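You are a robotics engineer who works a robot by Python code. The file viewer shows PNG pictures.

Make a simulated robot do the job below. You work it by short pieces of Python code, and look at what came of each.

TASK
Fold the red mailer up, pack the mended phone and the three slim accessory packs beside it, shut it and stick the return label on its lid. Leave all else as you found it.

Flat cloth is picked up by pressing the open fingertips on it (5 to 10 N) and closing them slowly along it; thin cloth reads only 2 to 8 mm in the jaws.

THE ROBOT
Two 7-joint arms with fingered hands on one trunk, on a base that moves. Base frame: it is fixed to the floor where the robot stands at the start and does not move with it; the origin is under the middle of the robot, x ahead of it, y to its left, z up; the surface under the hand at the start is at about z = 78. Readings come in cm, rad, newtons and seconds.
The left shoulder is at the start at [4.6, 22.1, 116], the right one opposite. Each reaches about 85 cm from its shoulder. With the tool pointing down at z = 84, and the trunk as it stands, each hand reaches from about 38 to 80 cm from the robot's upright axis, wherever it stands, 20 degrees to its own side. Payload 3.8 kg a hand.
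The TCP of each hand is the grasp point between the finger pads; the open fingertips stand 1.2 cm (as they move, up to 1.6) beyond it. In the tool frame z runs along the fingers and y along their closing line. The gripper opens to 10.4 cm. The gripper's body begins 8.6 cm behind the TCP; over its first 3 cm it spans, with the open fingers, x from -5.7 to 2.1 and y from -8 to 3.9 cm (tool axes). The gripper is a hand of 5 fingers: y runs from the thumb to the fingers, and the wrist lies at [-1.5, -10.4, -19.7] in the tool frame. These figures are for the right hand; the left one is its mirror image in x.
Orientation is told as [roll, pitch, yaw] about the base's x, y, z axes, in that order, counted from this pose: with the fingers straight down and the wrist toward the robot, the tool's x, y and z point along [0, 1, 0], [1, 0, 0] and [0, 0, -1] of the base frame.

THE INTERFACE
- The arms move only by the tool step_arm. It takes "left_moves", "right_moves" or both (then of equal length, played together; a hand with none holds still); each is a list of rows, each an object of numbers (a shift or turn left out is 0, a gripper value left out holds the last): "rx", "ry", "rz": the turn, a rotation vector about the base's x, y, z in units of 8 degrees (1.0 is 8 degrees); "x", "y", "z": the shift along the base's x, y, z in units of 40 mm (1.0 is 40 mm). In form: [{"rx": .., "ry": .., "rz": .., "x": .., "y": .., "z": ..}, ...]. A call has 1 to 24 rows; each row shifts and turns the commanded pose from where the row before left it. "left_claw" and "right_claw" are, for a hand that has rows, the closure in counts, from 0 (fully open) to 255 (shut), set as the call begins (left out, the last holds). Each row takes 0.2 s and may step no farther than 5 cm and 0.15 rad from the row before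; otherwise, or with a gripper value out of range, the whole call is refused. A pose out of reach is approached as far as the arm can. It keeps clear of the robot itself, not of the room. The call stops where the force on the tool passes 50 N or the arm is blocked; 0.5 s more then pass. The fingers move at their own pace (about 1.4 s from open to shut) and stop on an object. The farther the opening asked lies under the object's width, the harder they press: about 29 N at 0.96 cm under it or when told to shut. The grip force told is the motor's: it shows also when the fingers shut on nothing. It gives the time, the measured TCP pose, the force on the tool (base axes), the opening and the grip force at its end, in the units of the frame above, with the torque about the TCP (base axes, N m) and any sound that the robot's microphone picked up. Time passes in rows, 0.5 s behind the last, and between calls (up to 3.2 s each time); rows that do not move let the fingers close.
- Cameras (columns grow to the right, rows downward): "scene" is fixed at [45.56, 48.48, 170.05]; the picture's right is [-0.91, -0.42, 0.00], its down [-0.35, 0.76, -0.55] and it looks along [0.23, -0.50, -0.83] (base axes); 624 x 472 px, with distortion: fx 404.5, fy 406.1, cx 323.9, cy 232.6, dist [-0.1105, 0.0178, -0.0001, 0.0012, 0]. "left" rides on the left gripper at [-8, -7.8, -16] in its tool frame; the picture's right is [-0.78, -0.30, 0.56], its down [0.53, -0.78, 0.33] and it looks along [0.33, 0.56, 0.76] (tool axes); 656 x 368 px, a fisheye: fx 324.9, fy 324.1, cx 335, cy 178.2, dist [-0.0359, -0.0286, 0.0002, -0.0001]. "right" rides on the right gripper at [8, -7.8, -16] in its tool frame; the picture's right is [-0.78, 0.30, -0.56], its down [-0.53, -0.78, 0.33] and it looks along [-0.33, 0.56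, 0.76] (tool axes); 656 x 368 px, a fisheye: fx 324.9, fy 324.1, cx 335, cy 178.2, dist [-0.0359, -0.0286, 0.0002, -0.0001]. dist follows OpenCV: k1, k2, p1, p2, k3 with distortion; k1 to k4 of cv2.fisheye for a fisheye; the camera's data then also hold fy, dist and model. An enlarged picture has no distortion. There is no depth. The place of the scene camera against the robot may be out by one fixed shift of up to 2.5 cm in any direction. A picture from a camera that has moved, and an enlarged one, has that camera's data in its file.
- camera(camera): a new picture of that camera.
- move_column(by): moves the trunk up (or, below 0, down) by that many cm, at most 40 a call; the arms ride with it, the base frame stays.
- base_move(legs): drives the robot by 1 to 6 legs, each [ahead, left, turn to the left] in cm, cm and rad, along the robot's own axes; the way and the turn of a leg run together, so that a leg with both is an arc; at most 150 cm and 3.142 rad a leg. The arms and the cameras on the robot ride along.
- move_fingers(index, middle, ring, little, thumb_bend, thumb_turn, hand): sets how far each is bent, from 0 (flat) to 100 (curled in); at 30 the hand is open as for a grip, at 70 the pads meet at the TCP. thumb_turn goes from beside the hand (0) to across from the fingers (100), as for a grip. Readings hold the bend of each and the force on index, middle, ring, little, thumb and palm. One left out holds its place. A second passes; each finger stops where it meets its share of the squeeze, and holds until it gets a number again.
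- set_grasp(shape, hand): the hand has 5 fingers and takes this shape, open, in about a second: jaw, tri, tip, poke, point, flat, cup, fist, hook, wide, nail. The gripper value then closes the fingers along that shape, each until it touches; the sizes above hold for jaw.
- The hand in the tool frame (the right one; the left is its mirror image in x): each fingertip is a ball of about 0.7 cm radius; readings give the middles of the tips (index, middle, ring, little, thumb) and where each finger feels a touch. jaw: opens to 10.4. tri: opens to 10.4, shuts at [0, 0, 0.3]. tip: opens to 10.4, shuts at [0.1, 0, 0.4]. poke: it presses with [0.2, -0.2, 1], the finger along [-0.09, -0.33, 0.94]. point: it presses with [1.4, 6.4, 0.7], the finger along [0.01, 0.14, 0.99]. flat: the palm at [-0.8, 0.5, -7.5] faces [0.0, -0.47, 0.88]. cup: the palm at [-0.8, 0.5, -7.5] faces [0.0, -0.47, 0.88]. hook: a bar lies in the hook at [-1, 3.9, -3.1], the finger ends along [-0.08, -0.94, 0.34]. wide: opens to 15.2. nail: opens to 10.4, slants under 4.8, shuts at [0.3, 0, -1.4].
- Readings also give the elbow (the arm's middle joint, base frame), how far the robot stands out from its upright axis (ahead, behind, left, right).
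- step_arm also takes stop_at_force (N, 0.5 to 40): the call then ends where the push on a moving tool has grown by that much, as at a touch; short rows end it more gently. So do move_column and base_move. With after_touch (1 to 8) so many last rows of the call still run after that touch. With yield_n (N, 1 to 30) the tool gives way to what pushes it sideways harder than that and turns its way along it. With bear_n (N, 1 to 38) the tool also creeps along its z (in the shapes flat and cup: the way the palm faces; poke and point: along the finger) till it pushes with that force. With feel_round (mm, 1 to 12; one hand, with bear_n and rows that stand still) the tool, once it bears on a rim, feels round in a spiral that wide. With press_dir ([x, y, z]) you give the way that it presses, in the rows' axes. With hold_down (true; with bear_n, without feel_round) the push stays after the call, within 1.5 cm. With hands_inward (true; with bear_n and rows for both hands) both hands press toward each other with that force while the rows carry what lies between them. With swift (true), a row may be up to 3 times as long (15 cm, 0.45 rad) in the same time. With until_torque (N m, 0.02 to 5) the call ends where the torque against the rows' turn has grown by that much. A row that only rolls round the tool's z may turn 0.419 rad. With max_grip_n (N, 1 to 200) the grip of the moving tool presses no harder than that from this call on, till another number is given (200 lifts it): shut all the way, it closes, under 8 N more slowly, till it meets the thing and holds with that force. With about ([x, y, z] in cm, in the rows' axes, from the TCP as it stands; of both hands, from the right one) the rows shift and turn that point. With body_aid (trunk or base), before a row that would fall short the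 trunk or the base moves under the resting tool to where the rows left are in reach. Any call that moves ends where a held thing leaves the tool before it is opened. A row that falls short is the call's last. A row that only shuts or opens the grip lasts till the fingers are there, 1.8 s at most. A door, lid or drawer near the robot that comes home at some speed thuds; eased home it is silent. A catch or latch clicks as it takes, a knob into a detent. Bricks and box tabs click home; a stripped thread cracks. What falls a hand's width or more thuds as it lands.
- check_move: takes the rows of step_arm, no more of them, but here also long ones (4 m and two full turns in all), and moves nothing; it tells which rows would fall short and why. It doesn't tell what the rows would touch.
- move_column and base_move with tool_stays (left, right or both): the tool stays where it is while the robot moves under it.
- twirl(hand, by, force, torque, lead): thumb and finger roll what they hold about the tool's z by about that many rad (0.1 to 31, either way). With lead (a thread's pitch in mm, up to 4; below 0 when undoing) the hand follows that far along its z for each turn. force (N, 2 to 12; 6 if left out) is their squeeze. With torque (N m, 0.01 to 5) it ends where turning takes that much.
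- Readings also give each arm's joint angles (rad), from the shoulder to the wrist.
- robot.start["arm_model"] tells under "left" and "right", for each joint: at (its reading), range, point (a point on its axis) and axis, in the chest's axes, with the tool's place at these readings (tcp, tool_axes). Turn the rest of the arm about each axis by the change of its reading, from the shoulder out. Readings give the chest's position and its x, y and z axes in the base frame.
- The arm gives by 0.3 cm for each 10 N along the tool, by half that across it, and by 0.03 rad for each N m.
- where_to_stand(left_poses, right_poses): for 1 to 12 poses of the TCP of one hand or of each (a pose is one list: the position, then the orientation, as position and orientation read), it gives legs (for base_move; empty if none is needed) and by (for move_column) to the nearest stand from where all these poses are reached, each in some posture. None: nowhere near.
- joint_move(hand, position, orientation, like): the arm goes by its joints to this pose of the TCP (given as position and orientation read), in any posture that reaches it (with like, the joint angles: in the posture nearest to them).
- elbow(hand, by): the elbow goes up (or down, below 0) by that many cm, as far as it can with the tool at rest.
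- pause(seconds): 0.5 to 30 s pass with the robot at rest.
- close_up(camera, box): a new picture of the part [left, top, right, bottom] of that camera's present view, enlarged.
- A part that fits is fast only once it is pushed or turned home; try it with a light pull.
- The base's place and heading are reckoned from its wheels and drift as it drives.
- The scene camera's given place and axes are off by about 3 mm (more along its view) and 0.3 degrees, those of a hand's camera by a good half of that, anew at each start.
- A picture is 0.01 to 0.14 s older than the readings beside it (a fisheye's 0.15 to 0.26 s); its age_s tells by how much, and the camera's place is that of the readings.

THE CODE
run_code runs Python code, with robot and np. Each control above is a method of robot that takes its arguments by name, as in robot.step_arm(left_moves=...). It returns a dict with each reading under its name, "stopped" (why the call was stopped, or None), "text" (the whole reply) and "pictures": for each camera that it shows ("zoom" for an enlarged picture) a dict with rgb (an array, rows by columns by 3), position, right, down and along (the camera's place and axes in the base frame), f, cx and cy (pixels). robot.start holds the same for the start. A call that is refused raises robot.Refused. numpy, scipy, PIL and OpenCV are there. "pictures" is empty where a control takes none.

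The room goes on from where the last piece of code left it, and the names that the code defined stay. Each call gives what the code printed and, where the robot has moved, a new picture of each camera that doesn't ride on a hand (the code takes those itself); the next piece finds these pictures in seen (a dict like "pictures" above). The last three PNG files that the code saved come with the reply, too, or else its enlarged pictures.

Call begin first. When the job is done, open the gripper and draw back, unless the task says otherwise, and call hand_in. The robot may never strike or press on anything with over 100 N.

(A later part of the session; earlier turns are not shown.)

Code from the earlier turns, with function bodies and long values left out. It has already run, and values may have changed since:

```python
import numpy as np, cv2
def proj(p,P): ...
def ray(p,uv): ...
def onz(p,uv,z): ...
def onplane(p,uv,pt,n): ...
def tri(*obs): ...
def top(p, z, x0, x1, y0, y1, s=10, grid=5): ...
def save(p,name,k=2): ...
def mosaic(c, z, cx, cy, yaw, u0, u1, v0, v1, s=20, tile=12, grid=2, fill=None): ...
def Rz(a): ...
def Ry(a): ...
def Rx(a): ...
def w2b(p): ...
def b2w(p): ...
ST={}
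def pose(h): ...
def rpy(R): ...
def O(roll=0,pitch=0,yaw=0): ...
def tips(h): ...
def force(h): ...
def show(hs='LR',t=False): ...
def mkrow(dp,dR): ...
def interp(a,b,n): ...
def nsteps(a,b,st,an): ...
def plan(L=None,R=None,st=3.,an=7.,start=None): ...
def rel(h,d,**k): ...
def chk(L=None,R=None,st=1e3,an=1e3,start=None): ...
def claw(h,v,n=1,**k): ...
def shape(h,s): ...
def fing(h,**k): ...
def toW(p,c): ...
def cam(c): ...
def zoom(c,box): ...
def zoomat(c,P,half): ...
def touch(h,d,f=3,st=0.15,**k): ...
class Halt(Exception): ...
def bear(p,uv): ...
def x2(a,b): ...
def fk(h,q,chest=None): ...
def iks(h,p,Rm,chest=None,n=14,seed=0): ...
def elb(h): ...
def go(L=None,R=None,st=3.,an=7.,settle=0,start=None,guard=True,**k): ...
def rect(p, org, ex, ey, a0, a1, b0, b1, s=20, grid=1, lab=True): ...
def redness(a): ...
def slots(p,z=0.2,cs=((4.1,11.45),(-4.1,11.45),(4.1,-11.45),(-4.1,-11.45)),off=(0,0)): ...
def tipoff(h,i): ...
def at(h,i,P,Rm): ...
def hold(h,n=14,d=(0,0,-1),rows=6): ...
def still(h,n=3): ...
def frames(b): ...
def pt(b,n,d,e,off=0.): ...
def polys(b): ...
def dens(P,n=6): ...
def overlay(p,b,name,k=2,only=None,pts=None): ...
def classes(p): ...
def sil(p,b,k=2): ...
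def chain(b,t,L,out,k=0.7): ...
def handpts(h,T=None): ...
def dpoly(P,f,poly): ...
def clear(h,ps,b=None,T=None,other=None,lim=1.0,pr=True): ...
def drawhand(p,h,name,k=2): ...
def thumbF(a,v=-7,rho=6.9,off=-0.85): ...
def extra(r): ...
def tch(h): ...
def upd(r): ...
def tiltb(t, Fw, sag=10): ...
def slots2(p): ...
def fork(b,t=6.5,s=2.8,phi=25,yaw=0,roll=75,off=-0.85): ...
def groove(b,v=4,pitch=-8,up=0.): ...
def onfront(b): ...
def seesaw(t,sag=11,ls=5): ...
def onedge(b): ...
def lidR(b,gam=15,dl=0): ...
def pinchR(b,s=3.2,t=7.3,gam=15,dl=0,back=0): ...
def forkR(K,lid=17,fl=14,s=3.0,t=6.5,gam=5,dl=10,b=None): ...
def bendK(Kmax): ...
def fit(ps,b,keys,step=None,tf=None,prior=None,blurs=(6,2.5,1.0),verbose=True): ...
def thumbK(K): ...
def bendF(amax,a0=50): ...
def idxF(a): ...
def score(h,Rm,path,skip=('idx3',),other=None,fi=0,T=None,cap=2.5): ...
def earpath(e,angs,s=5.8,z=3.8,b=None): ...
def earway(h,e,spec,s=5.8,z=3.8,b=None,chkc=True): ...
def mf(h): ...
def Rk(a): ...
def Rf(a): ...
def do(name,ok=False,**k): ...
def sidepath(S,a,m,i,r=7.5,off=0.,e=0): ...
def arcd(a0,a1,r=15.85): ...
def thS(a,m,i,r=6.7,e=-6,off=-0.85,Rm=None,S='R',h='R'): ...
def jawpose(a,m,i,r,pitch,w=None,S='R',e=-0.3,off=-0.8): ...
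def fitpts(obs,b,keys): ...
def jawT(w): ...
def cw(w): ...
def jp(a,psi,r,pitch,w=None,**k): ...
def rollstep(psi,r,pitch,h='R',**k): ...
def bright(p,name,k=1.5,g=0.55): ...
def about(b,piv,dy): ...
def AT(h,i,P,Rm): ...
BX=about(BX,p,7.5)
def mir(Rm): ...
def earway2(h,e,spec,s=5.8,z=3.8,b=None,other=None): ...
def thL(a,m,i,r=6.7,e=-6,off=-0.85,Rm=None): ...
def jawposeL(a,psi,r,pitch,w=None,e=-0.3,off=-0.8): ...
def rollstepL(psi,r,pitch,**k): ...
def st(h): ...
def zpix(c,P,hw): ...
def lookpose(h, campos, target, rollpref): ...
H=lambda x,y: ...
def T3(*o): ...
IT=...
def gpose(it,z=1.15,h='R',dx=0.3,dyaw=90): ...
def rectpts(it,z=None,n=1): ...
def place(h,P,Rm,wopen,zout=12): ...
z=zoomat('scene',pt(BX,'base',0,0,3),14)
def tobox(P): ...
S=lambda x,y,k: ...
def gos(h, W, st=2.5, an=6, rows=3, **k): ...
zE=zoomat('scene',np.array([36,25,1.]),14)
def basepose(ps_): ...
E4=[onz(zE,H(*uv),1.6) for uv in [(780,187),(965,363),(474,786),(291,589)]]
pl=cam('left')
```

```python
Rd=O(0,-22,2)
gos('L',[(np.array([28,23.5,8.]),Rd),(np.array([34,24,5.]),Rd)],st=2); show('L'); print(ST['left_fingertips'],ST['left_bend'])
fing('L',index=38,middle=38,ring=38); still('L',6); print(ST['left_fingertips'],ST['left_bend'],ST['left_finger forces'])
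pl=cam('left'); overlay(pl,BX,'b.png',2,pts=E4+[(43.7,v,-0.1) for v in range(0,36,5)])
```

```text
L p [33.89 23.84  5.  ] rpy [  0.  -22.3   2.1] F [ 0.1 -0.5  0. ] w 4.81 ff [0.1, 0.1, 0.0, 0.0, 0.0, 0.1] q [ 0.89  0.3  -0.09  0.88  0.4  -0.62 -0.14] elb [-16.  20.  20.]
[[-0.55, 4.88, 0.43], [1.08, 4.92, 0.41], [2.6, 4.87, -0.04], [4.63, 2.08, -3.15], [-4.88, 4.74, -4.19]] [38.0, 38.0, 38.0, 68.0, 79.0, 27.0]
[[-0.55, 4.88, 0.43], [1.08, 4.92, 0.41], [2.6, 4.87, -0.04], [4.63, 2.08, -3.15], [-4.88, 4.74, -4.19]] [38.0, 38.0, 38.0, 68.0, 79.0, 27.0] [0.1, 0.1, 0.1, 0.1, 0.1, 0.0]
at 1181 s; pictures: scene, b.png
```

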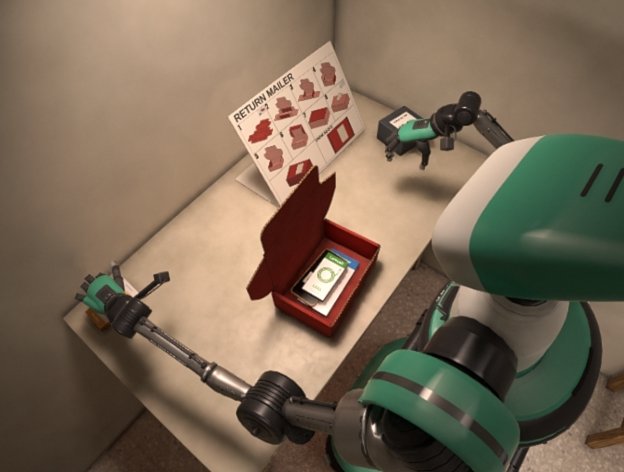

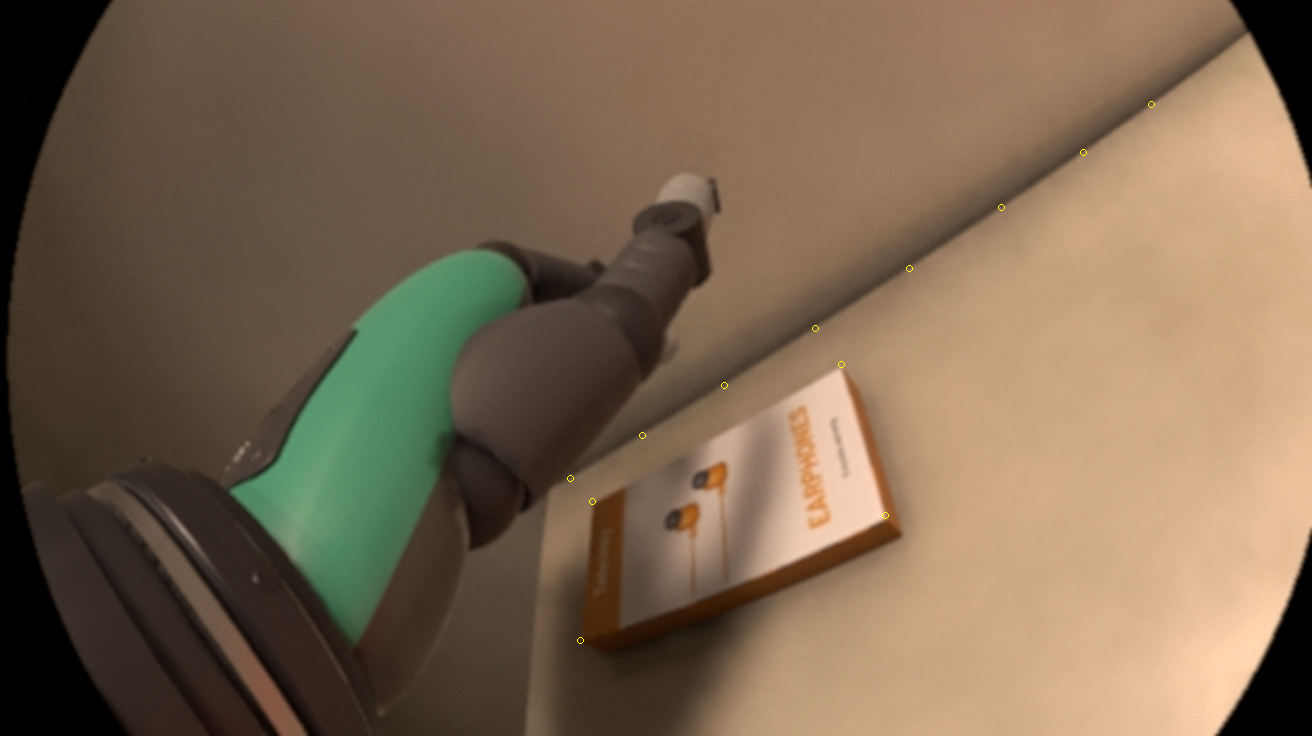

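```python
Rd=O(0,-20,-1)
qd=AT('L',1,(40.5,25.2,0.95),Rd); clear('L',qd,BX,lim=2)
go(L=[(qd[0]+np.array([0,0,3.5]),Rd)],st=1.2); go(L=qd,st=0.4,stop_at_force=3); show('L',True)
go(L=[(qd[0]+np.array([-2,0,0]),Rd),(qd[0]+np.array([-15,-1.5,0]),Rd)],st=0.7); show('L',True)
go(L=[(pose('L')[0]+np.array([1,0,3]),None),(np.array([21.5,23,10.]),O(0,0,0))],st=1.5,an=4)
shape('L','jaw'); claw('L',cw(8.5),3,max_grip_n=12); show('L',True)
pl=cam('left'); save(pl,'b.png',2); zE=zoomat('scene',np.array([22,23,1.]),16); save(zE,'a.png',2)
```

```text
L [35.7 24.2 -0.3] table/idx3:0.29 table/mid3:0.32 table/ring3:0.73 backwall/mid2:0.78 backwall/mid3:0.83 backwall/ring2:1.31 backwall/idx3:1.33 backwall/idx2:1.34 backwall/ring3:1.36
[step_arm] left hand out of reach, approached as far as the arm can: row 9 (row 9: the arm is stretched; short by 0.5 cm and 0.0 rad)
L p [35.51 24.31  0.37] rpy [ -0.2 -20.   -0.7] F [ 0.4 -0.2  0.6] w 4.81 ff [0.0, 0.1, 0.0, 0.0, 0.1, 0.0] q [ 1.21  0.18  0.49  0.22  0.33 -0.41 -0.81] elb [-11.  18.  27.]
R p [ -3.17 -46.85  14.98] rpy [-0.1  0.1 14.8] F [-0.3 -0.1 -0.1] w 7.12 ff [0.0, 0.1, 0.0, 0.1, 0.0, 0.0] q [-0.19  0.78  0.6   2.3   1.08 -1.49 -0.05] elb [-41. -54.  18.]
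Traceback (most recent call last):
  File "code142", line 3, in <module>
    go(L=[(qd[0]+np.array([0,0,3.5]),Rd)],st=1.2); go(L=qd,st=0.4,stop_at_force=3); show('L',True)
                                                   ~~^^^^^^^^^^^^^^^^^^^^^^^^^^^^^
  File "code13", line 43, in go
    r=do('step_arm',**{HN[h]+'_moves':rows[h][i:i+m] for h in rows},**k);i+=m
  File "code68", line 7, in do
    show(); raise Halt(str(s))
            ^^^^^^^^^^^^^^^^^^
Halt: None
at 1185 s; pictures: scene
```

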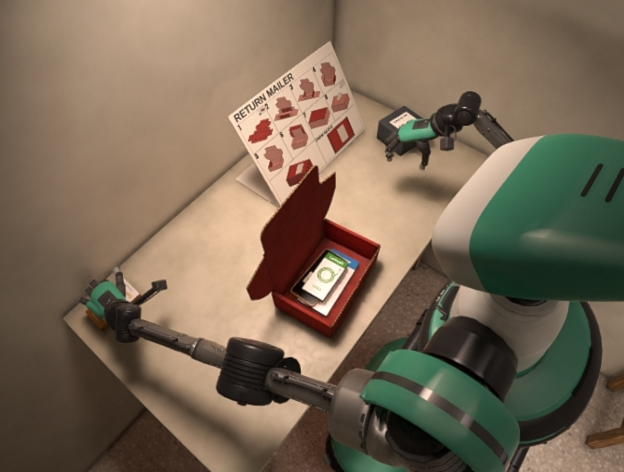

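```python
print(tips('L')[:3])
Rd=O(0,-23,-1)
go(L=[AT('L',1,(39.85,25.1,1.15),Rd),AT('L',1,(39.0,25.0,0.95),Rd)],st=0.3,an=1.5); show('L',True)
go(L=[AT('L',1,(37,24.8,0.95),Rd),AT('L',1,(25.5,23.5,0.95),Rd)],st=0.7); show('L',True)
go(L=[(pose('L')[0]+np.array([1,0,3]),None),(np.array([21.5,23,10.]),O(0,0,0))],st=1.5,an=4)
shape('L','jaw'); claw('L',cw(8.5),3,max_grip_n=12); show('L',True)
pl=cam('left'); save(pl,'b.png',2); zE=zoomat('scene',np.array([22,23,1.]),16); save(zE,'a.png',2)
```

```text
[[40.24 23.69  1.64]
 [40.29 25.32  1.66]
 [40.11 26.85  2.07]]
L p [34.46 24.01 -0.53] rpy [  0.3 -22.8  -1.5] F [ 0.5 -0.2  0.1] w 4.81 ff [0.0, 0.1, 0.1, 0.0, 0.0, 0.0] q [ 1.02  0.08  0.57  0.56  0.33 -0.51 -0.86] elb [-13.  15.  22.]
  bend [38.0, 38.0, 38.0, 68.0, 79.0, 27.0] tips [[39.11, 23.34, 0.96], [39.18, 24.97, 1.0], [39.0, 26.49, 1.41], [35.27, 28.6, 3.21], [37.09, 19.03, 5.14]]
L p [20.6  22.53 -0.73] rpy [ -0.1 -23.1  -0.8] F [1.  0.7 0.8] w 4.81 ff [0.0, 0.1, 0.1, 0.0, 0.0, 0.0] q [ 0.32  0.21  0.16  1.52  0.42 -0.72 -0.27] elb [-29.  18.  10.]
  bend [38.0, 38.0, 38.0, 68.0, 79.0, 27.0] tips [[25.24, 21.92, 0.79], [25.3, 23.55, 0.83], [25.1, 25.07, 1.22], [21.34, 27.16, 2.98], [23.24, 17.62, 4.99]]
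L p [21.5  22.93 10.32] rpy [-0.1 -0.1  0. ] F [0.4 0.3 0.6] w 8.78 ff [0.0, 0.0, 0.0, 0.1, 0.0, 0.0] q [ 0.74  0.29  0.08  1.44  0.3  -1.43 -0.1 ] elb [-19.  20.  17.]
  bend [37.0, 37.0, 37.0, 40.0, 36.0, 98.0] tips [[26.47, 22.3, 9.9], [26.47, 24.06, 9.94], [26.6, 25.66, 10.31], [26.17, 27.15, 11.71], [16.4, 22.91, 10.0]]
at 1196 s; pictures: scene, b.png, a.png
```

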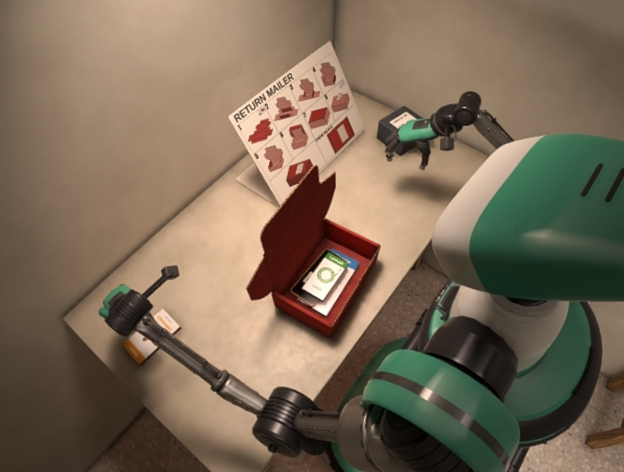

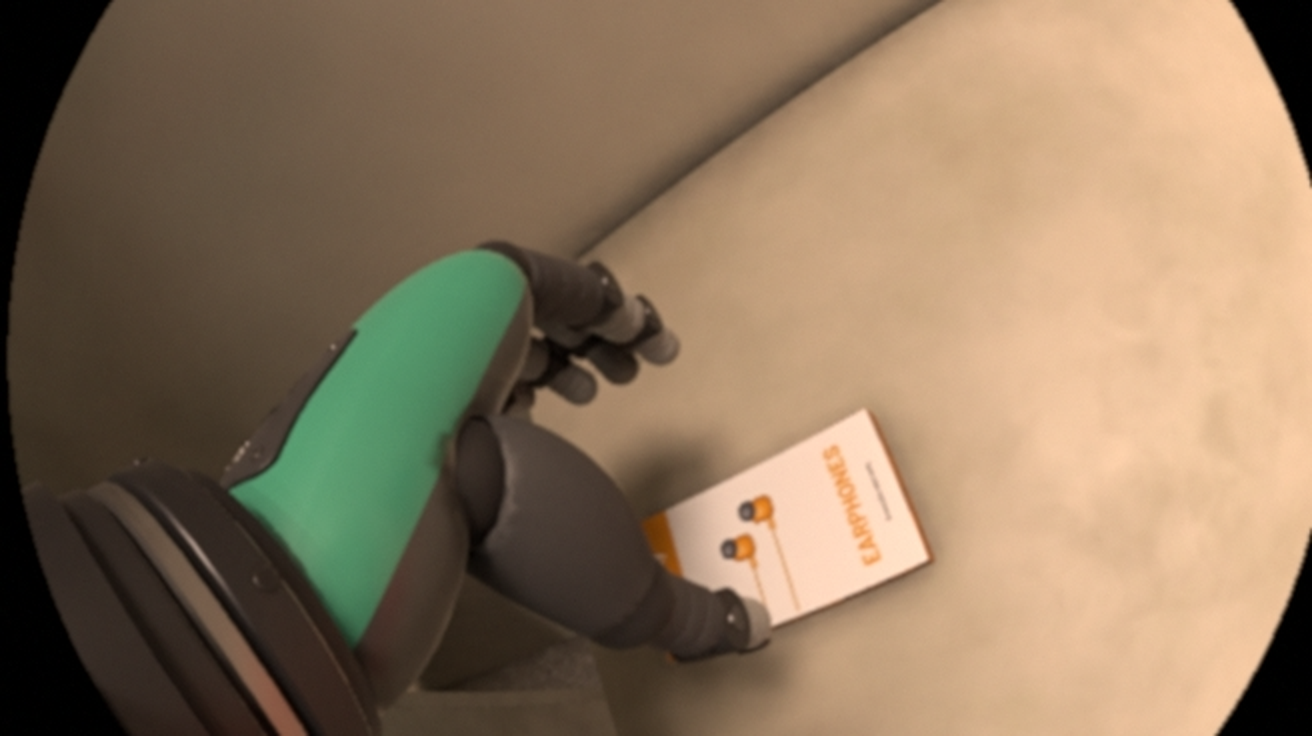

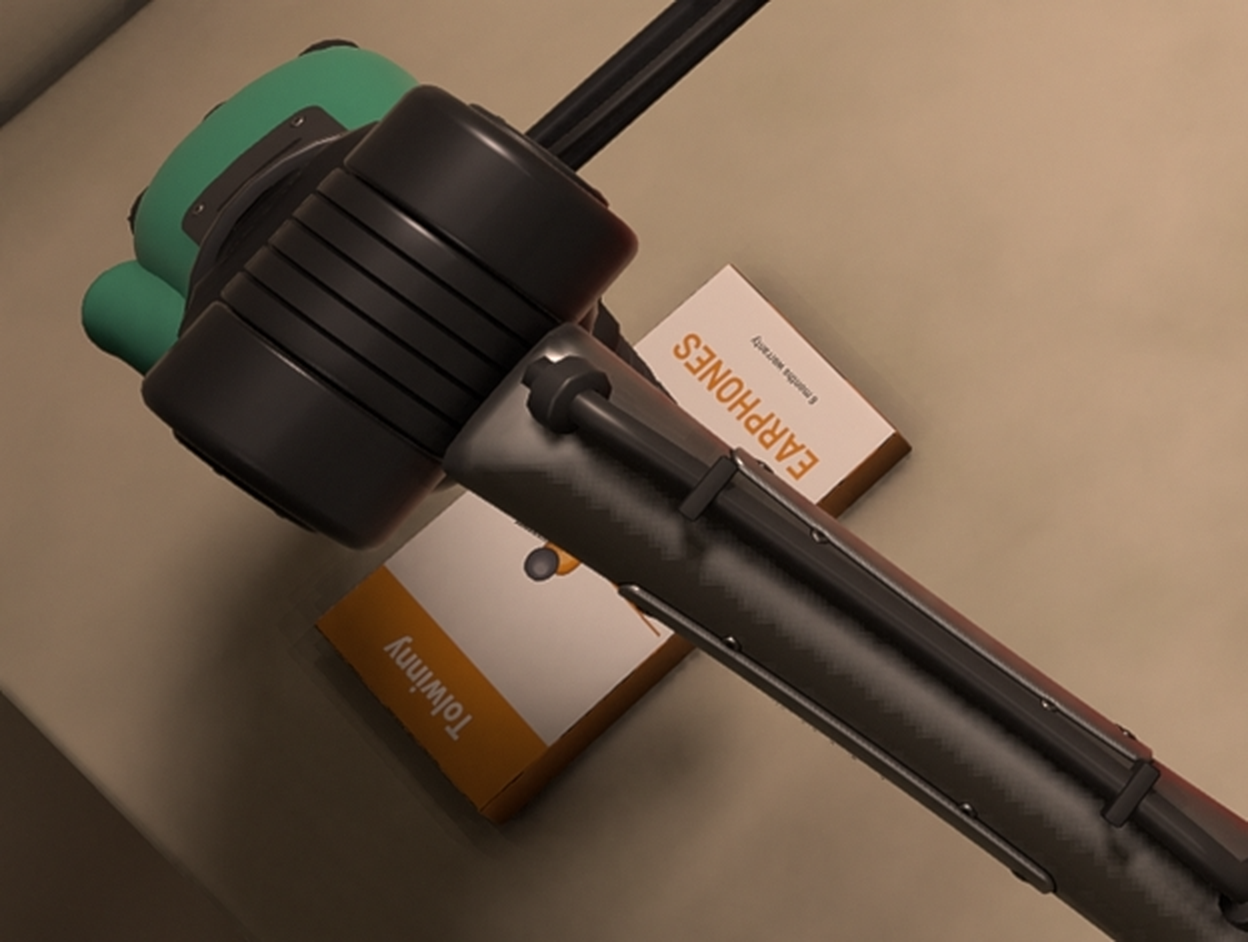

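```python
E4=np.array([onz(zE,H(*uv),1.6) for uv in [(730,264),(895,429),(478,809),(315,624)]]); print(E4,onz(pl,H(866,408),1.6),onz(pl,H(929,558),1.6))
c=E4.mean(0)[:2]; d=(E4[3]-E4[0]+E4[2]-E4[1])/2
IT['ear']=dict(c=c,yaw=float(np.degrees(np.arctan2(d[1],d[0]))),L=12.4,W=6.9,H=1.7); print(IT['ear'])
look=(np.array([27,10,16.]),O(0,-30,-80)); print(chk(L=look)[:80]); clear('L',look,BX,lim=4)
gos('L',[(np.array([25,17,15.]),O(0,-15,-40)),look],st=2.5,an=6); show('L')
pl=cam('left'); save(pl,'b.png',2); z=zpix('left',np.array([33,-45,2.]),60); bright(z,'a.png',1.4,0.7)
```

```text
[[24.03 18.26  1.6 ]
 [17.24 18.69  1.6 ]
 [18.01 31.05  1.6 ]
 [24.8  30.6   1.6 ]] [23.93 18.36  1.6 ] [17.14 18.75  1.6 ]
{'c': array([21.02, 24.65]), 'yaw': 86.41848569682853, 'L': 12.4, 'W': 6.9, 'H': 1.7}
left hand would fall short: row 1 (row 1: the arm is stretched; short by 2.0 cm 
    L [27. 10. 16.] 
[step_arm] left hand out of reach, approached as far as the arm can: row 2 (row 2: the arm is stretched; short by 0.7 cm and 0.07 rad)
L p [26.36 11.72 15.79] rpy [ -1.1 -26.4 -69.4] F [ 0.6  0.1 -0.1] w 8.78 ff [0.1, 0.1, 0.1, 0.1, 0.0, 0.1] q [ 1.41  0.27  0.15  0.25  1.04 -1.52 -1.57] elb [-10.  20.  33.]
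R p [ -3.19 -46.86  14.97] rpy [-0.1  0.1 14.8] F [ 0.1  0.7 -0.9] w 7.12 ff [0.0, 0.0, 0.0, 0.1, 0.1, 0.0] q [-0.2   0.78  0.59  2.3   1.08 -1.49 -0.05] elb [-42. -54.  19.]
Traceback (most recent call last):
  File "code144", line 5, in <module>
    gos('L',[(np.array([25,17,15.]),O(0,-15,-40)),look],st=2.5,an=6); show('L')
    ~~~^^^^^^^^^^^^^^^^^^^^^^^^^^^^^^^^^^^^^^^^^^^^^^^^^^^^^^^^^^^^^
  File "code134", line 10, in gos
    r=go(**{h:q},st=st,an=an,**k)
  File "code13", line 43, in go
    r=do('step_arm',**{HN[h]+'_moves':rows[h][i:i+m] for h in rows},**k);i+=m
  File "code68", line 7, in do
    show(); raise Halt(str(s))
            ^^^^^^^^^^^^^^^^^^
Halt: None
at 1203 s; pictures: scene
```

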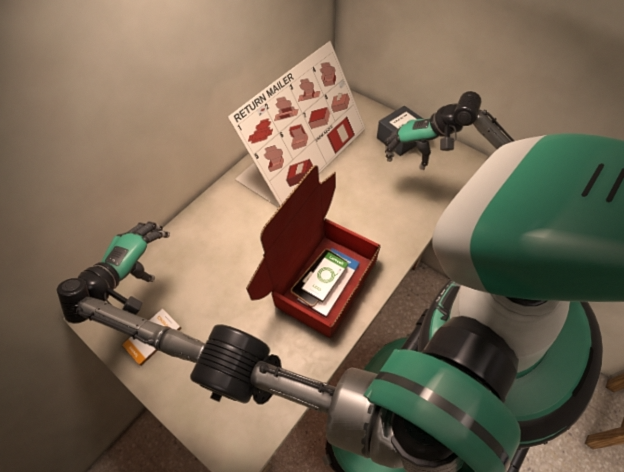

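```python
pl=cam('left'); save(pl,'b.png',2); z=zpix('left',np.array([33,-45,2.]),60); bright(z,'a.png',1.4,0.7)
g=gpose(IT['ear'],z=1.15,h='L',dx=0.3,dyaw=-90)
gos('L',[(np.array([22,17,14.]),O(0,-12,-40)),(g[0]+np.array([0,0,6]),g[1])],st=2.5,an=6); show('L',True)
pl=cam('left'); overlay(pl,BX,'c.png',2,pts=E4)
```

```text
L p [20.92 24.5   7.09] rpy [-0.2  0.2 -3.3] F [-0.1  1.   0.4] w 8.78 ff [0.1, 0.0, 0.1, 0.1, 0.0, 0.1] q [ 0.68  0.33  0.08  1.4   0.38 -1.36 -0.19] elb [-20.  22.  16.]
  bend [37.0, 37.0, 37.0, 40.0, 36.0, 98.0] tips [[25.84, 23.59, 6.64], [25.94, 25.35, 6.68], [26.16, 26.93, 7.05], [25.83, 28.44, 8.45], [15.82, 24.77, 6.8]]
at 1208 s; pictures: scene, b.png, a.png, c.png
```

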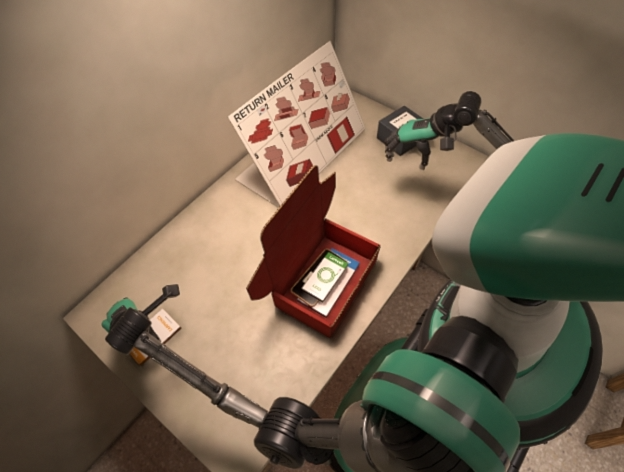

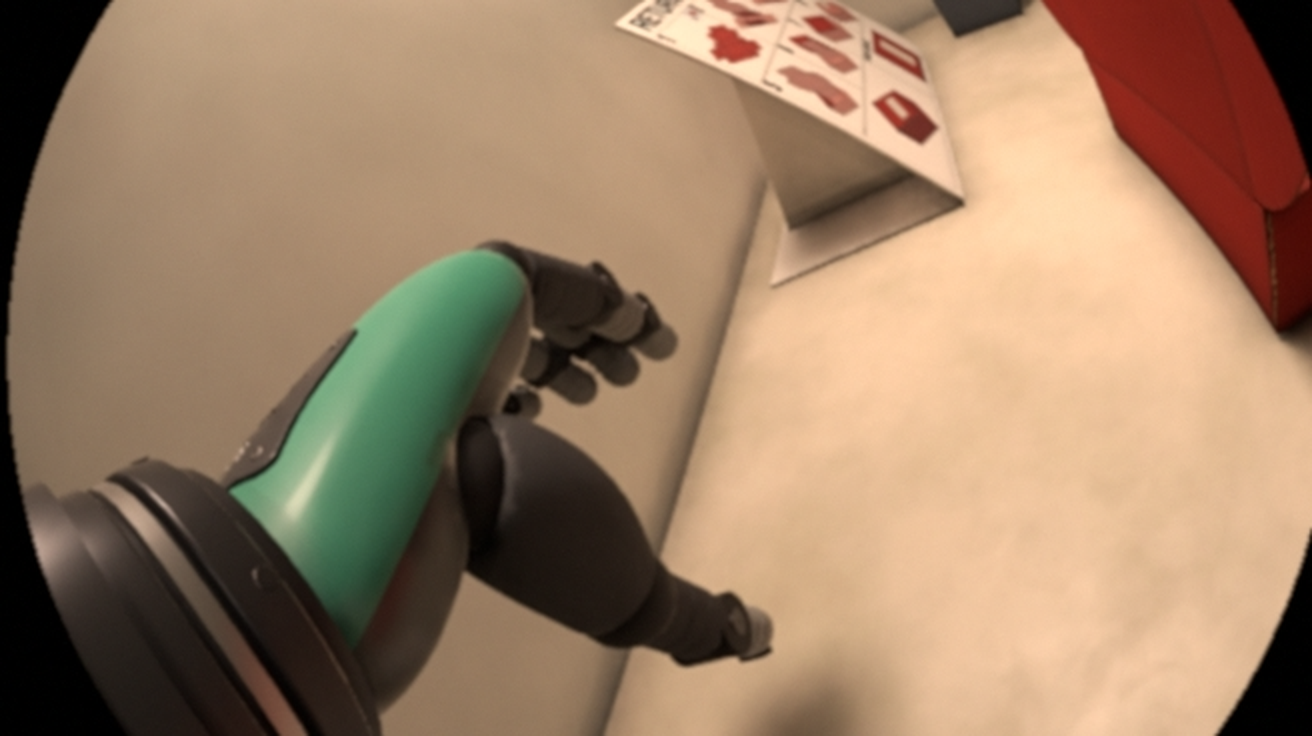

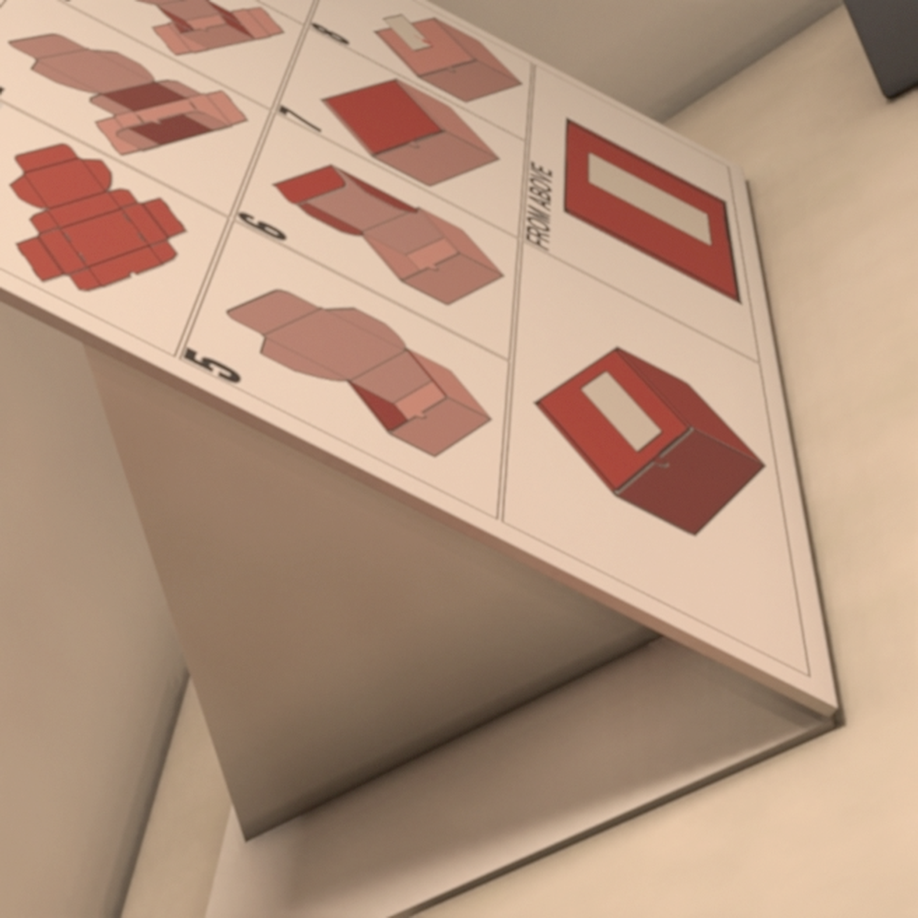

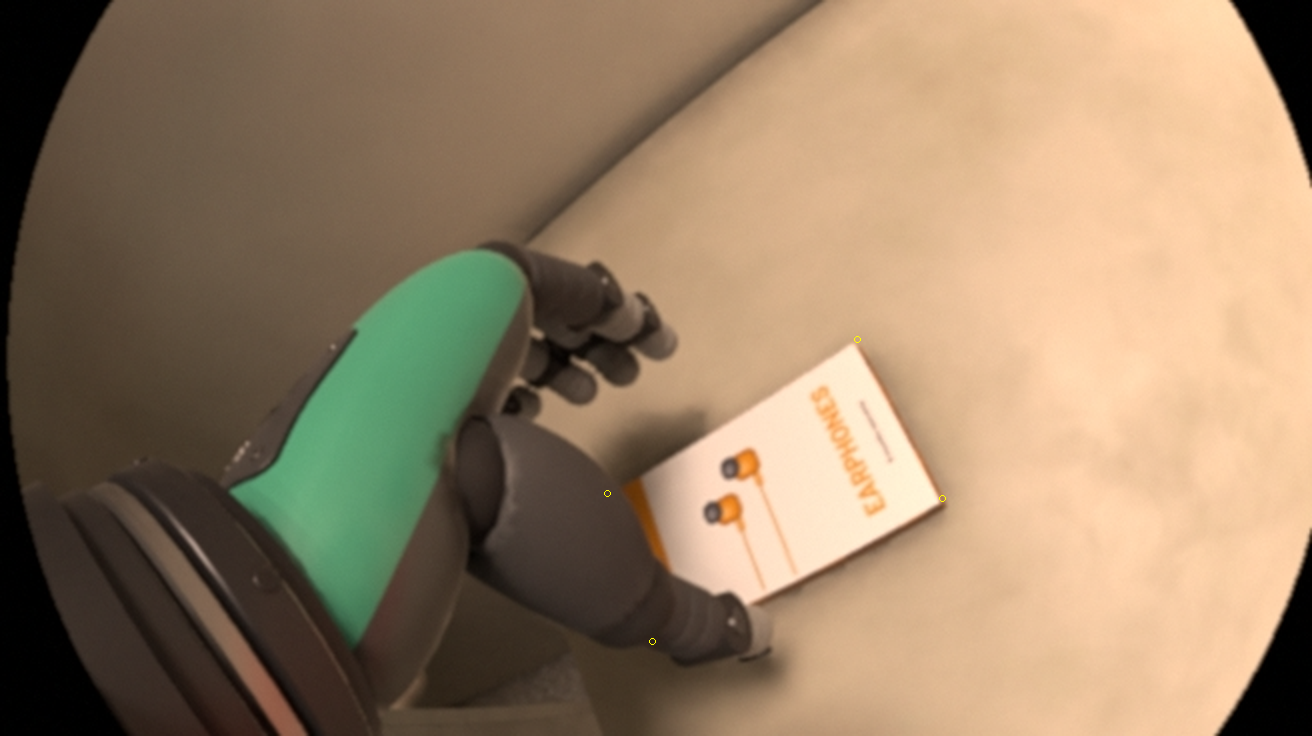

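```python
p=g[0]+np.array([-0.05,0.05,0])
go(L=(p+np.array([0,0,1.5]),g[1]),st=1.5); go(L=(p,g[1]),st=0.3,stop_at_force=4); show('L')
claw('L',255,6,max_grip_n=12); st('L'); print(ST['left_touch'])
rel('L',[0,0,3],st=0.8); st('L')
gos('L',[(np.array([19,19,8.]),O(0,0,3))],st=2); show('L')
do('base_move',legs=[[-18,0,0]],tool_stays='right'); show('LR'); xy=ST['robot x, y, heading']; print(b2w([xy[0],xy[1],78]),xy)
gos('L',[(np.array([-7,13,11.5]),O(0,0,BX['yaw']))],st=2); show('L')
z3=zoomat('scene',pt(BX,'base',0,0,6),26); pl=cam('left'); pr=cam('right')
overlay(z3,BX,'a.png',1.5); overlay(pl,BX,'b.png',2); overlay(pr,BX,'c.png',2)
```

```text
L p [20.97 24.51  1.32] rpy [-0.1  0.2 -3.2] F [0.  0.  0.5] w 8.76 ff [0.0, 0.5, 0.0, 0.1, 0.0, 0.1] q [ 0.64  0.3   0.09  1.3   0.36 -1.22 -0.23] elb [-21.  20.  15.]
[20.89 24.44  1.3 ] w 6.49 [ 0.3 -0.3  1.1] [5.9, 4.5, 1.5, 0.0, 11.1, 0.0]
[[-0.58, 3.21, 0.33], [1.06, 3.38, 0.53], [2.74, 3.17, 0.03], None, [0.01, -3.59, 0.25]]
[21.01 24.49  4.18] w 6.49 [ 1.  -0.4 -0.7] [5.9, 3.7, 1.4, 0.0, 11.1, 0.1]
L p [19.09 18.87  7.95] rpy [-0.2  0.   3.2] F [ 0.7  0.1 -0.7] w 6.49 ff [6.0, 3.7, 1.5, 0.0, 11.1, 0.1] q [ 0.6   0.23  0.03  1.6   0.2  -1.44  0.03] elb [-22.  18.  14.]
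L p [ 1.2  18.73  7.94] rpy [-0.1  0.1  2.9] F [-0.7  0.2  0.4] w 6.49 ff [5.9, 3.3, 1.9, 0.1, 11.2, 0.1] q [ 0.6   0.23  0.03  1.6   0.2  -1.44  0.03] elb [-39.  19.  14.]
R p [ -3.25 -47.19  15.11] rpy [-0.1  0.1 14.8] F [ 0.2 -0.3  0. ] w 7.12 ff [0.1, 0.0, 0.0, 0.1, 0.1, 0.1] q [ 0.65  0.85 -0.16  1.64  0.98 -1.37 -0.08] elb [-43. -54.  22.]
[-59.93 -10.14   0.  ] [9.79, 20.68, -0.223]
L p [-6.94 13.04 11.72] rpy [-0.2  0.1  6.8] F [ 0.   0.9 -0.4] w 6.45 ff [5.6, 3.3, 1.6, 0.1, 10.6, 0.0] q [ 0.44  0.23 -0.06  2.01  0.13 -1.68  0.25] elb [-43.  18.  12.]
at 1223 s; pictures: scene, a.png, b.png, c.png
```

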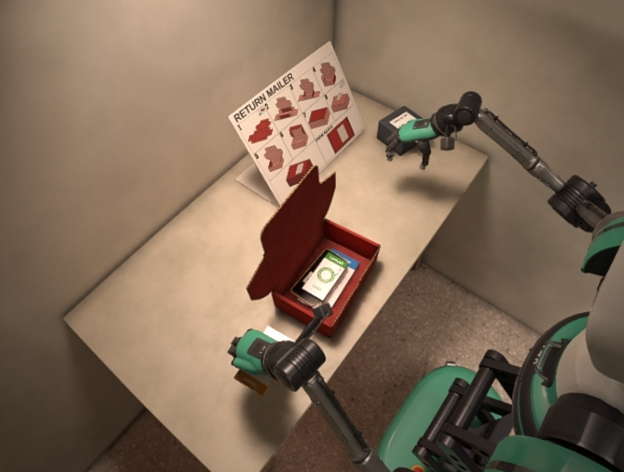

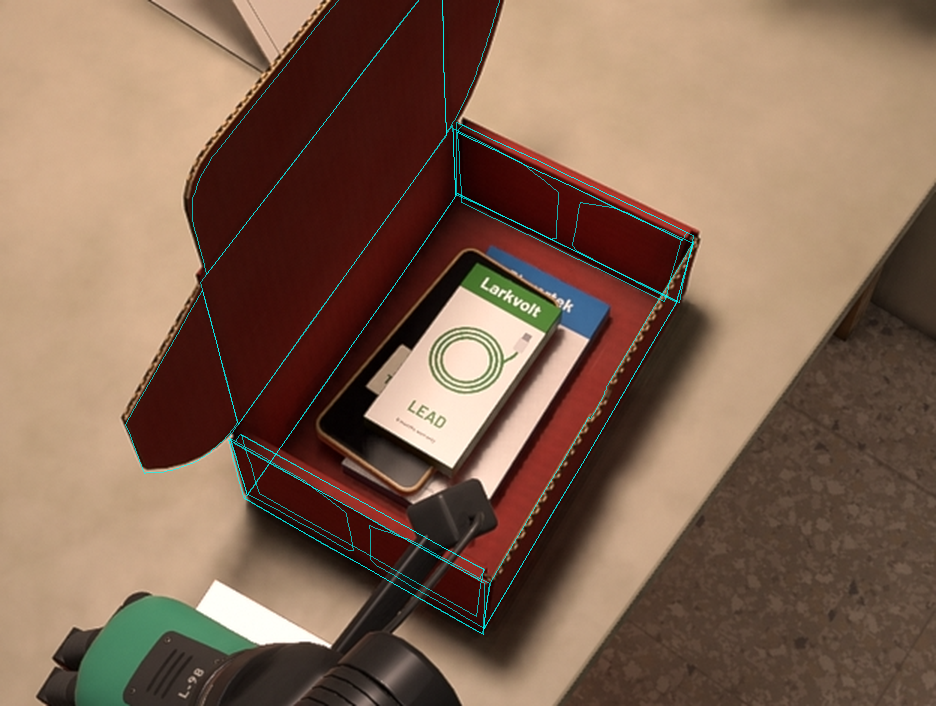

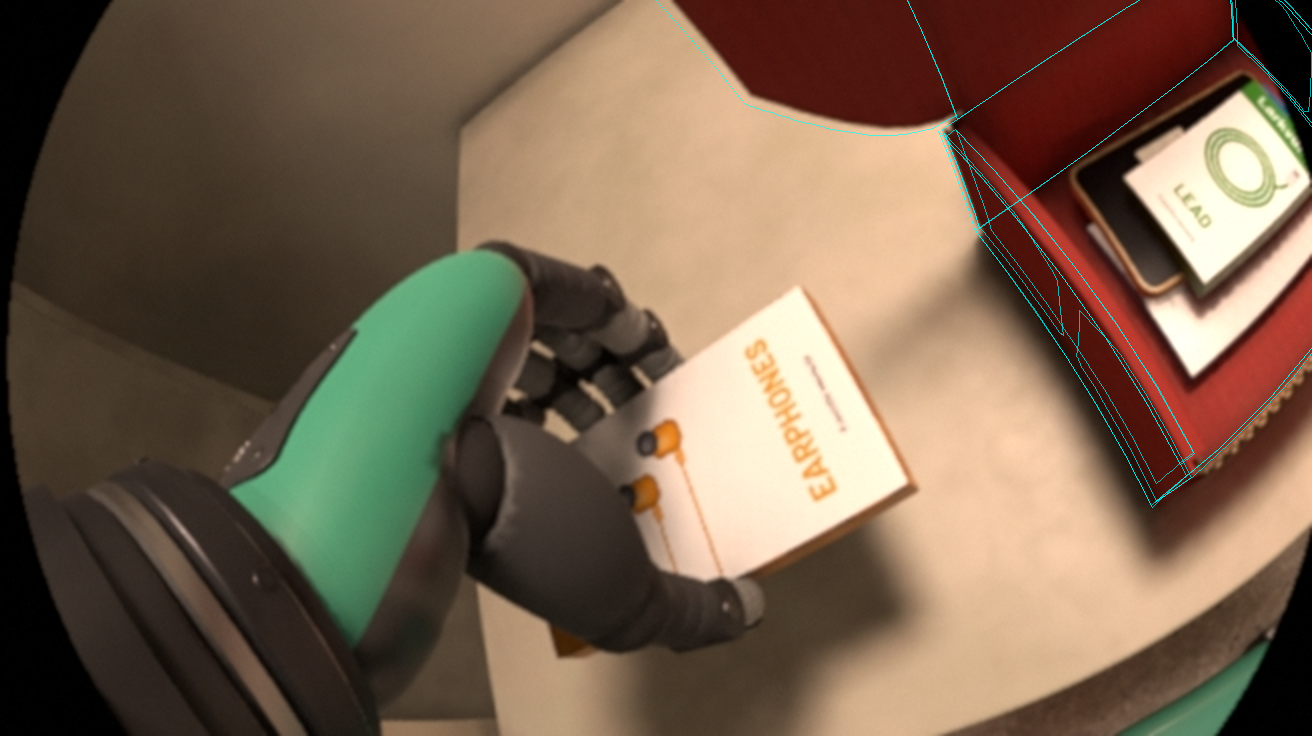

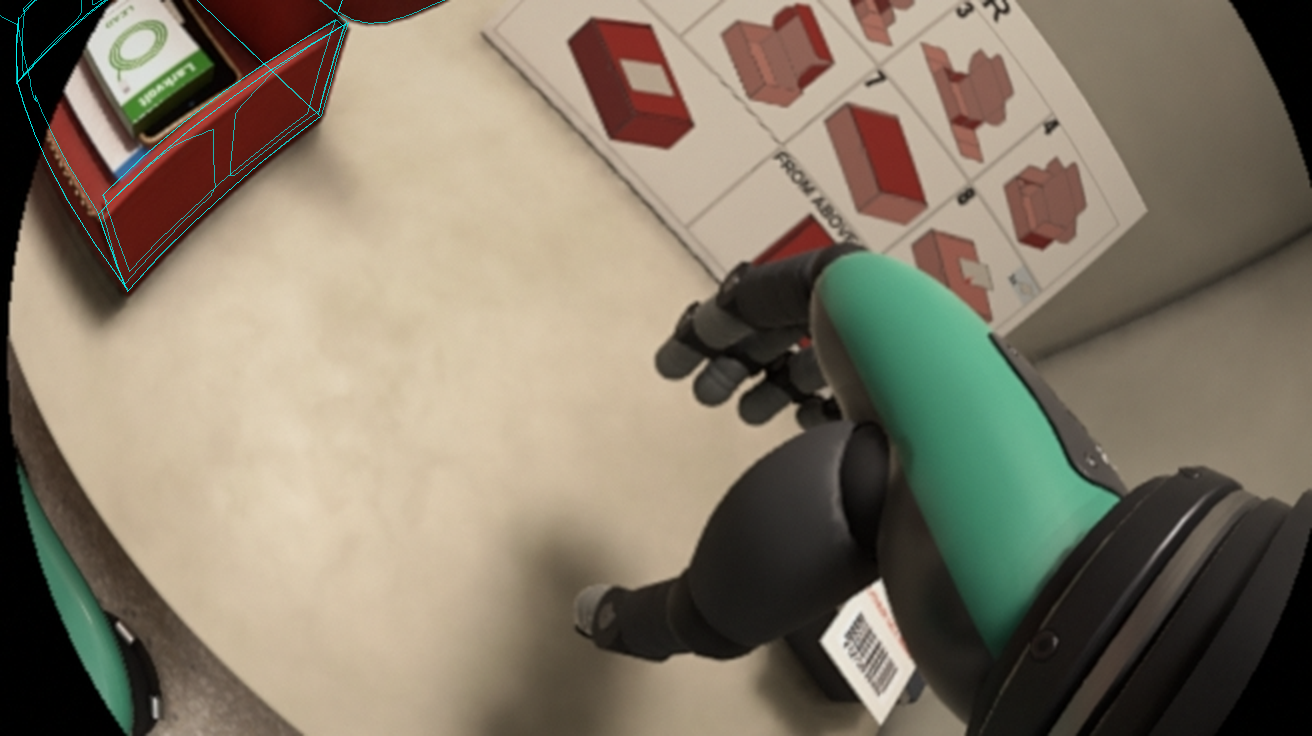

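```python
Rp=O(0,0,BX['yaw'])
gos('L',[(pt(BX,'base',-0.8,9,11.5),Rp),(pt(BX,'base',0.45,-0.6,10),Rp)],st=2); st('L')
place('L',pt(BX,'base',0.5,-0.6,5.4),Rp,8.0,zout=13)
go(L=(pt(BX,'base',-5,7,17),O(0,0,-15)),st=2)
pl=cam('left'); overlay(pl,BX,'b.png',2)
z3=zoomat('scene',pt(BX,'base',0,0,6),20); overlay(z3,BX,'a.png',1.5)
```

```text
[ -3.08 -12.77  10.21] w 6.42 [ 0.4 -0.3 -0.9] [5.5, 3.8, 1.3, 0.0, 10.6, 0.0]
[ -2.71 -12.68   6.32] w 6.4 [-0.1 -0.3 -0.1] [5.9, 3.5, 1.5, 0.0, 10.9, 0.0]
[ -2.66 -12.7    5.06] w 6.33 [-0.3  0.   1.3] [5.6, 3.3, 1.5, 0.0, 10.5, 0.0]
[ -2.65 -12.69   4.91] w 8.15 [-1.   0.6  0.3] [0.0, 0.0, 0.0, 0.0, 0.1, 0.0]
[ -2.66 -12.56  13.02] w 8.15 [-0.3  0.1  0. ] [0.0, 0.1, 0.0, 0.0, 0.0, 0.0]
at 1237 s; pictures: scene, b.png, a.png
```

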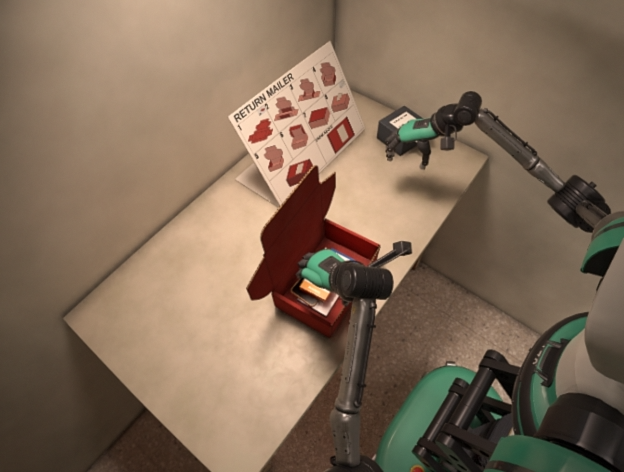

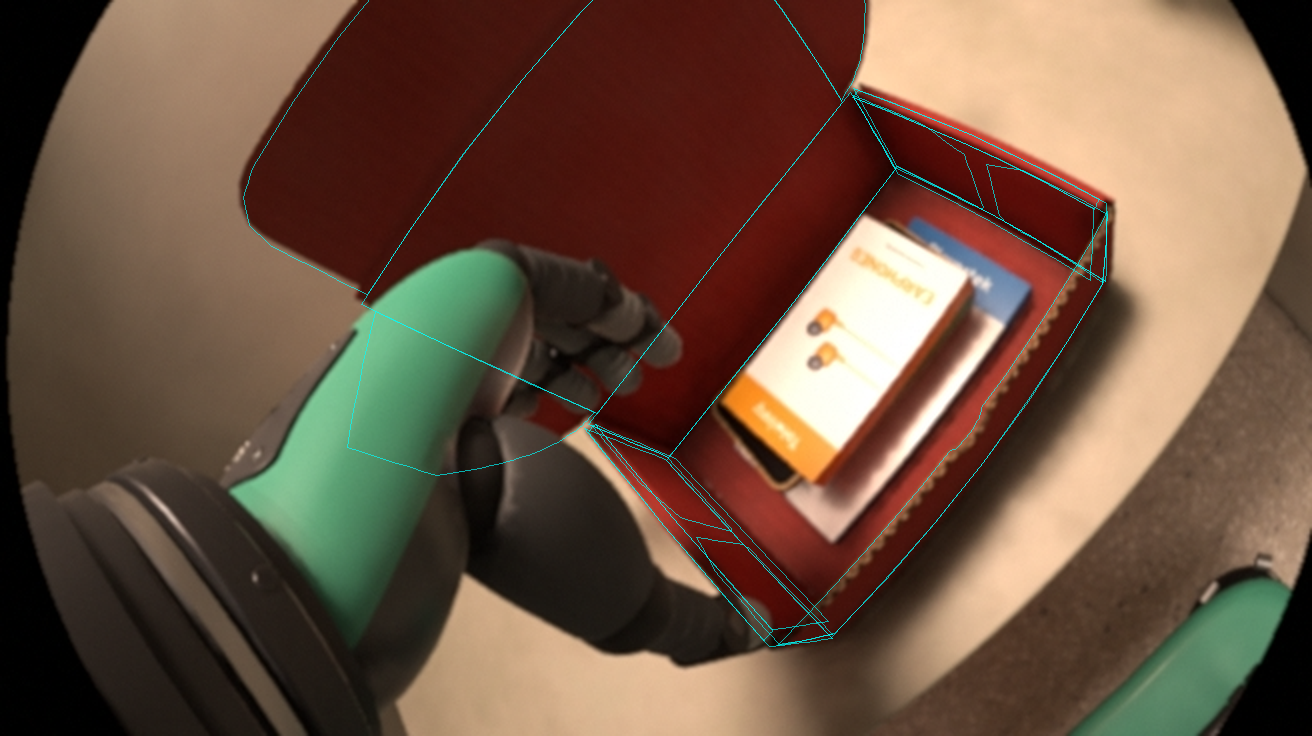

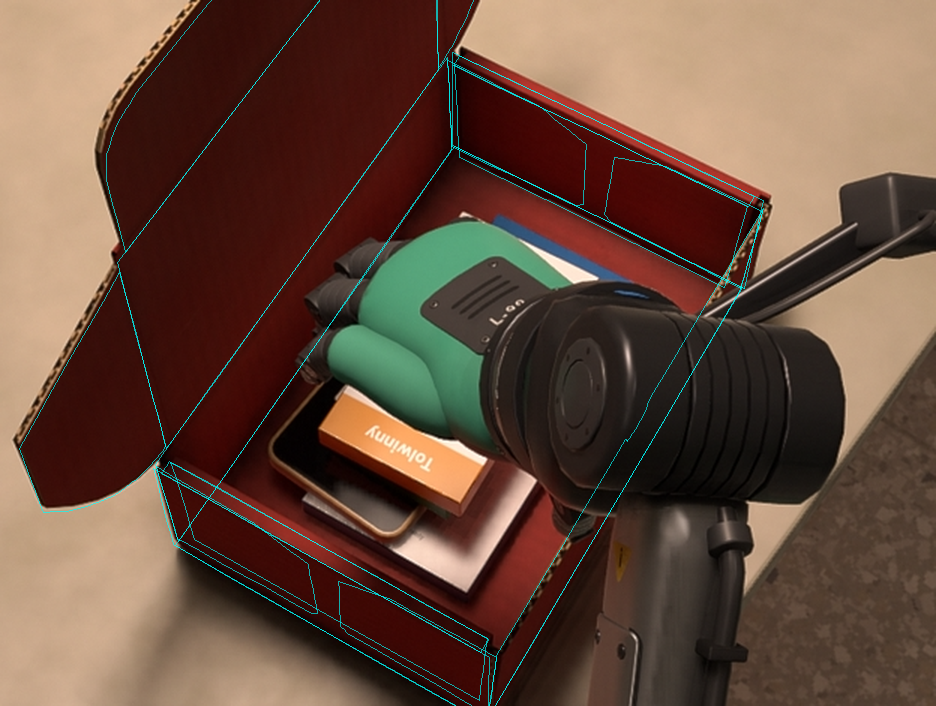

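```python
gos('L',[(np.array([-12,10,19.]),O(0,0,-10))],st=2.5)
do('base_move',legs=[[0,-8,0]],tool_stays='both'); xy=ST['robot x, y, heading']; print(b2w([xy[0],xy[1],78]),xy)
shape('L','point'); shape('R','point'); still('L',6); still('R',6)
print(ST['left_fingertips'],ST['right_fingertips'])
def HS(h,roll=80,yaw=0,pitch=0):
    s=1 if h=='R' else -1
    return Rz(BX['yaw'])@O(s*roll,pitch,s*yaw)
qL=AT('L',0,pt(BX,'lid',12.3,14,5),HS('L')); qR=AT('R',0,pt(BX,'lid',12.3,-20,5),HS('R'))
print(qL[0],chk(L=qL)[:150]); print(qR[0],chk(R=qR)[:150]); clear('L',qL,BX,lim=3); clear('R',qR,BX,lim=3)
z3=zoomat('scene',pt(BX,'lid',11,0,0),24); overlay(z3,BX,'a.png',2)
z4=zoomat('scene',pt(BX,'lid',15,11,0),4); bright(z4,'b.png',1.5)
z5=zoomat('scene',pt(BX,'lid',15,-11,0),4); bright(z5,'c.png',1.5); show('LR')
```

```text
elbow lowered [-37.  27.  21.] [-39.  17.  14.]
[-59.9  -18.41   0.  ] [8.05, 12.59, -0.22]
[[-1.34, 6.28, -0.04], [0.99, -0.69, -5.67], [2.55, -0.84, -6.33], [3.68, -1.03, -6.66], [-1.78, 3.09, -2.74]] [[1.36, 6.22, 0.01], [-1.03, -0.8, -5.64], [-2.52, -1.03, -6.36], [-3.71, -1.07, -6.76], [1.71, 3.04, -2.69]]
[-8.11  1.58 18.79] every row is in reach | left fingertips at the last pose, as now bent (base frame): [[69.2, 20.2, 98.3], [62.8, 26.9, 96.9], [62.7, 27.7, 95.5], [62.6
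[ -4.05 -32.62  18.78] every row is in reach | right fingertips at the last pose, as now bent (base frame): [[65.8, -13.8, 98.0], [58.2, -19.1, 96.7], [57.9, -19.9, 95.3], [
    L [-8.1  1.6 18.8] 
    R [ -4.1 -32.6  18.8] 
L p [-11.96  10.16  18.9 ] rpy [ 0.3  0.  -9.9] F [0. 0. 0.] w 9.58 ff [0.1, 0.0, 0.0, 0.1, 0.0, 0.1] q [ 0.46  0.48  0.13  2.17  0.61 -1.83  0.06] elb [-44.  18.  14.]
R p [ -3.19 -46.91  15.19] rpy [-0.1  0.1 14.8] F [-0.3  0.1  0.4] w 0.0 ff [0.0, 0.0, 0.2, 0.0, 0.0, 0.0] q [ 0.7   0.76 -0.28  1.77  0.85 -1.42  0.1 ] elb [-42. -60.  21.]
at 1249 s; pictures: scene, a.png, b.png, c.png
```

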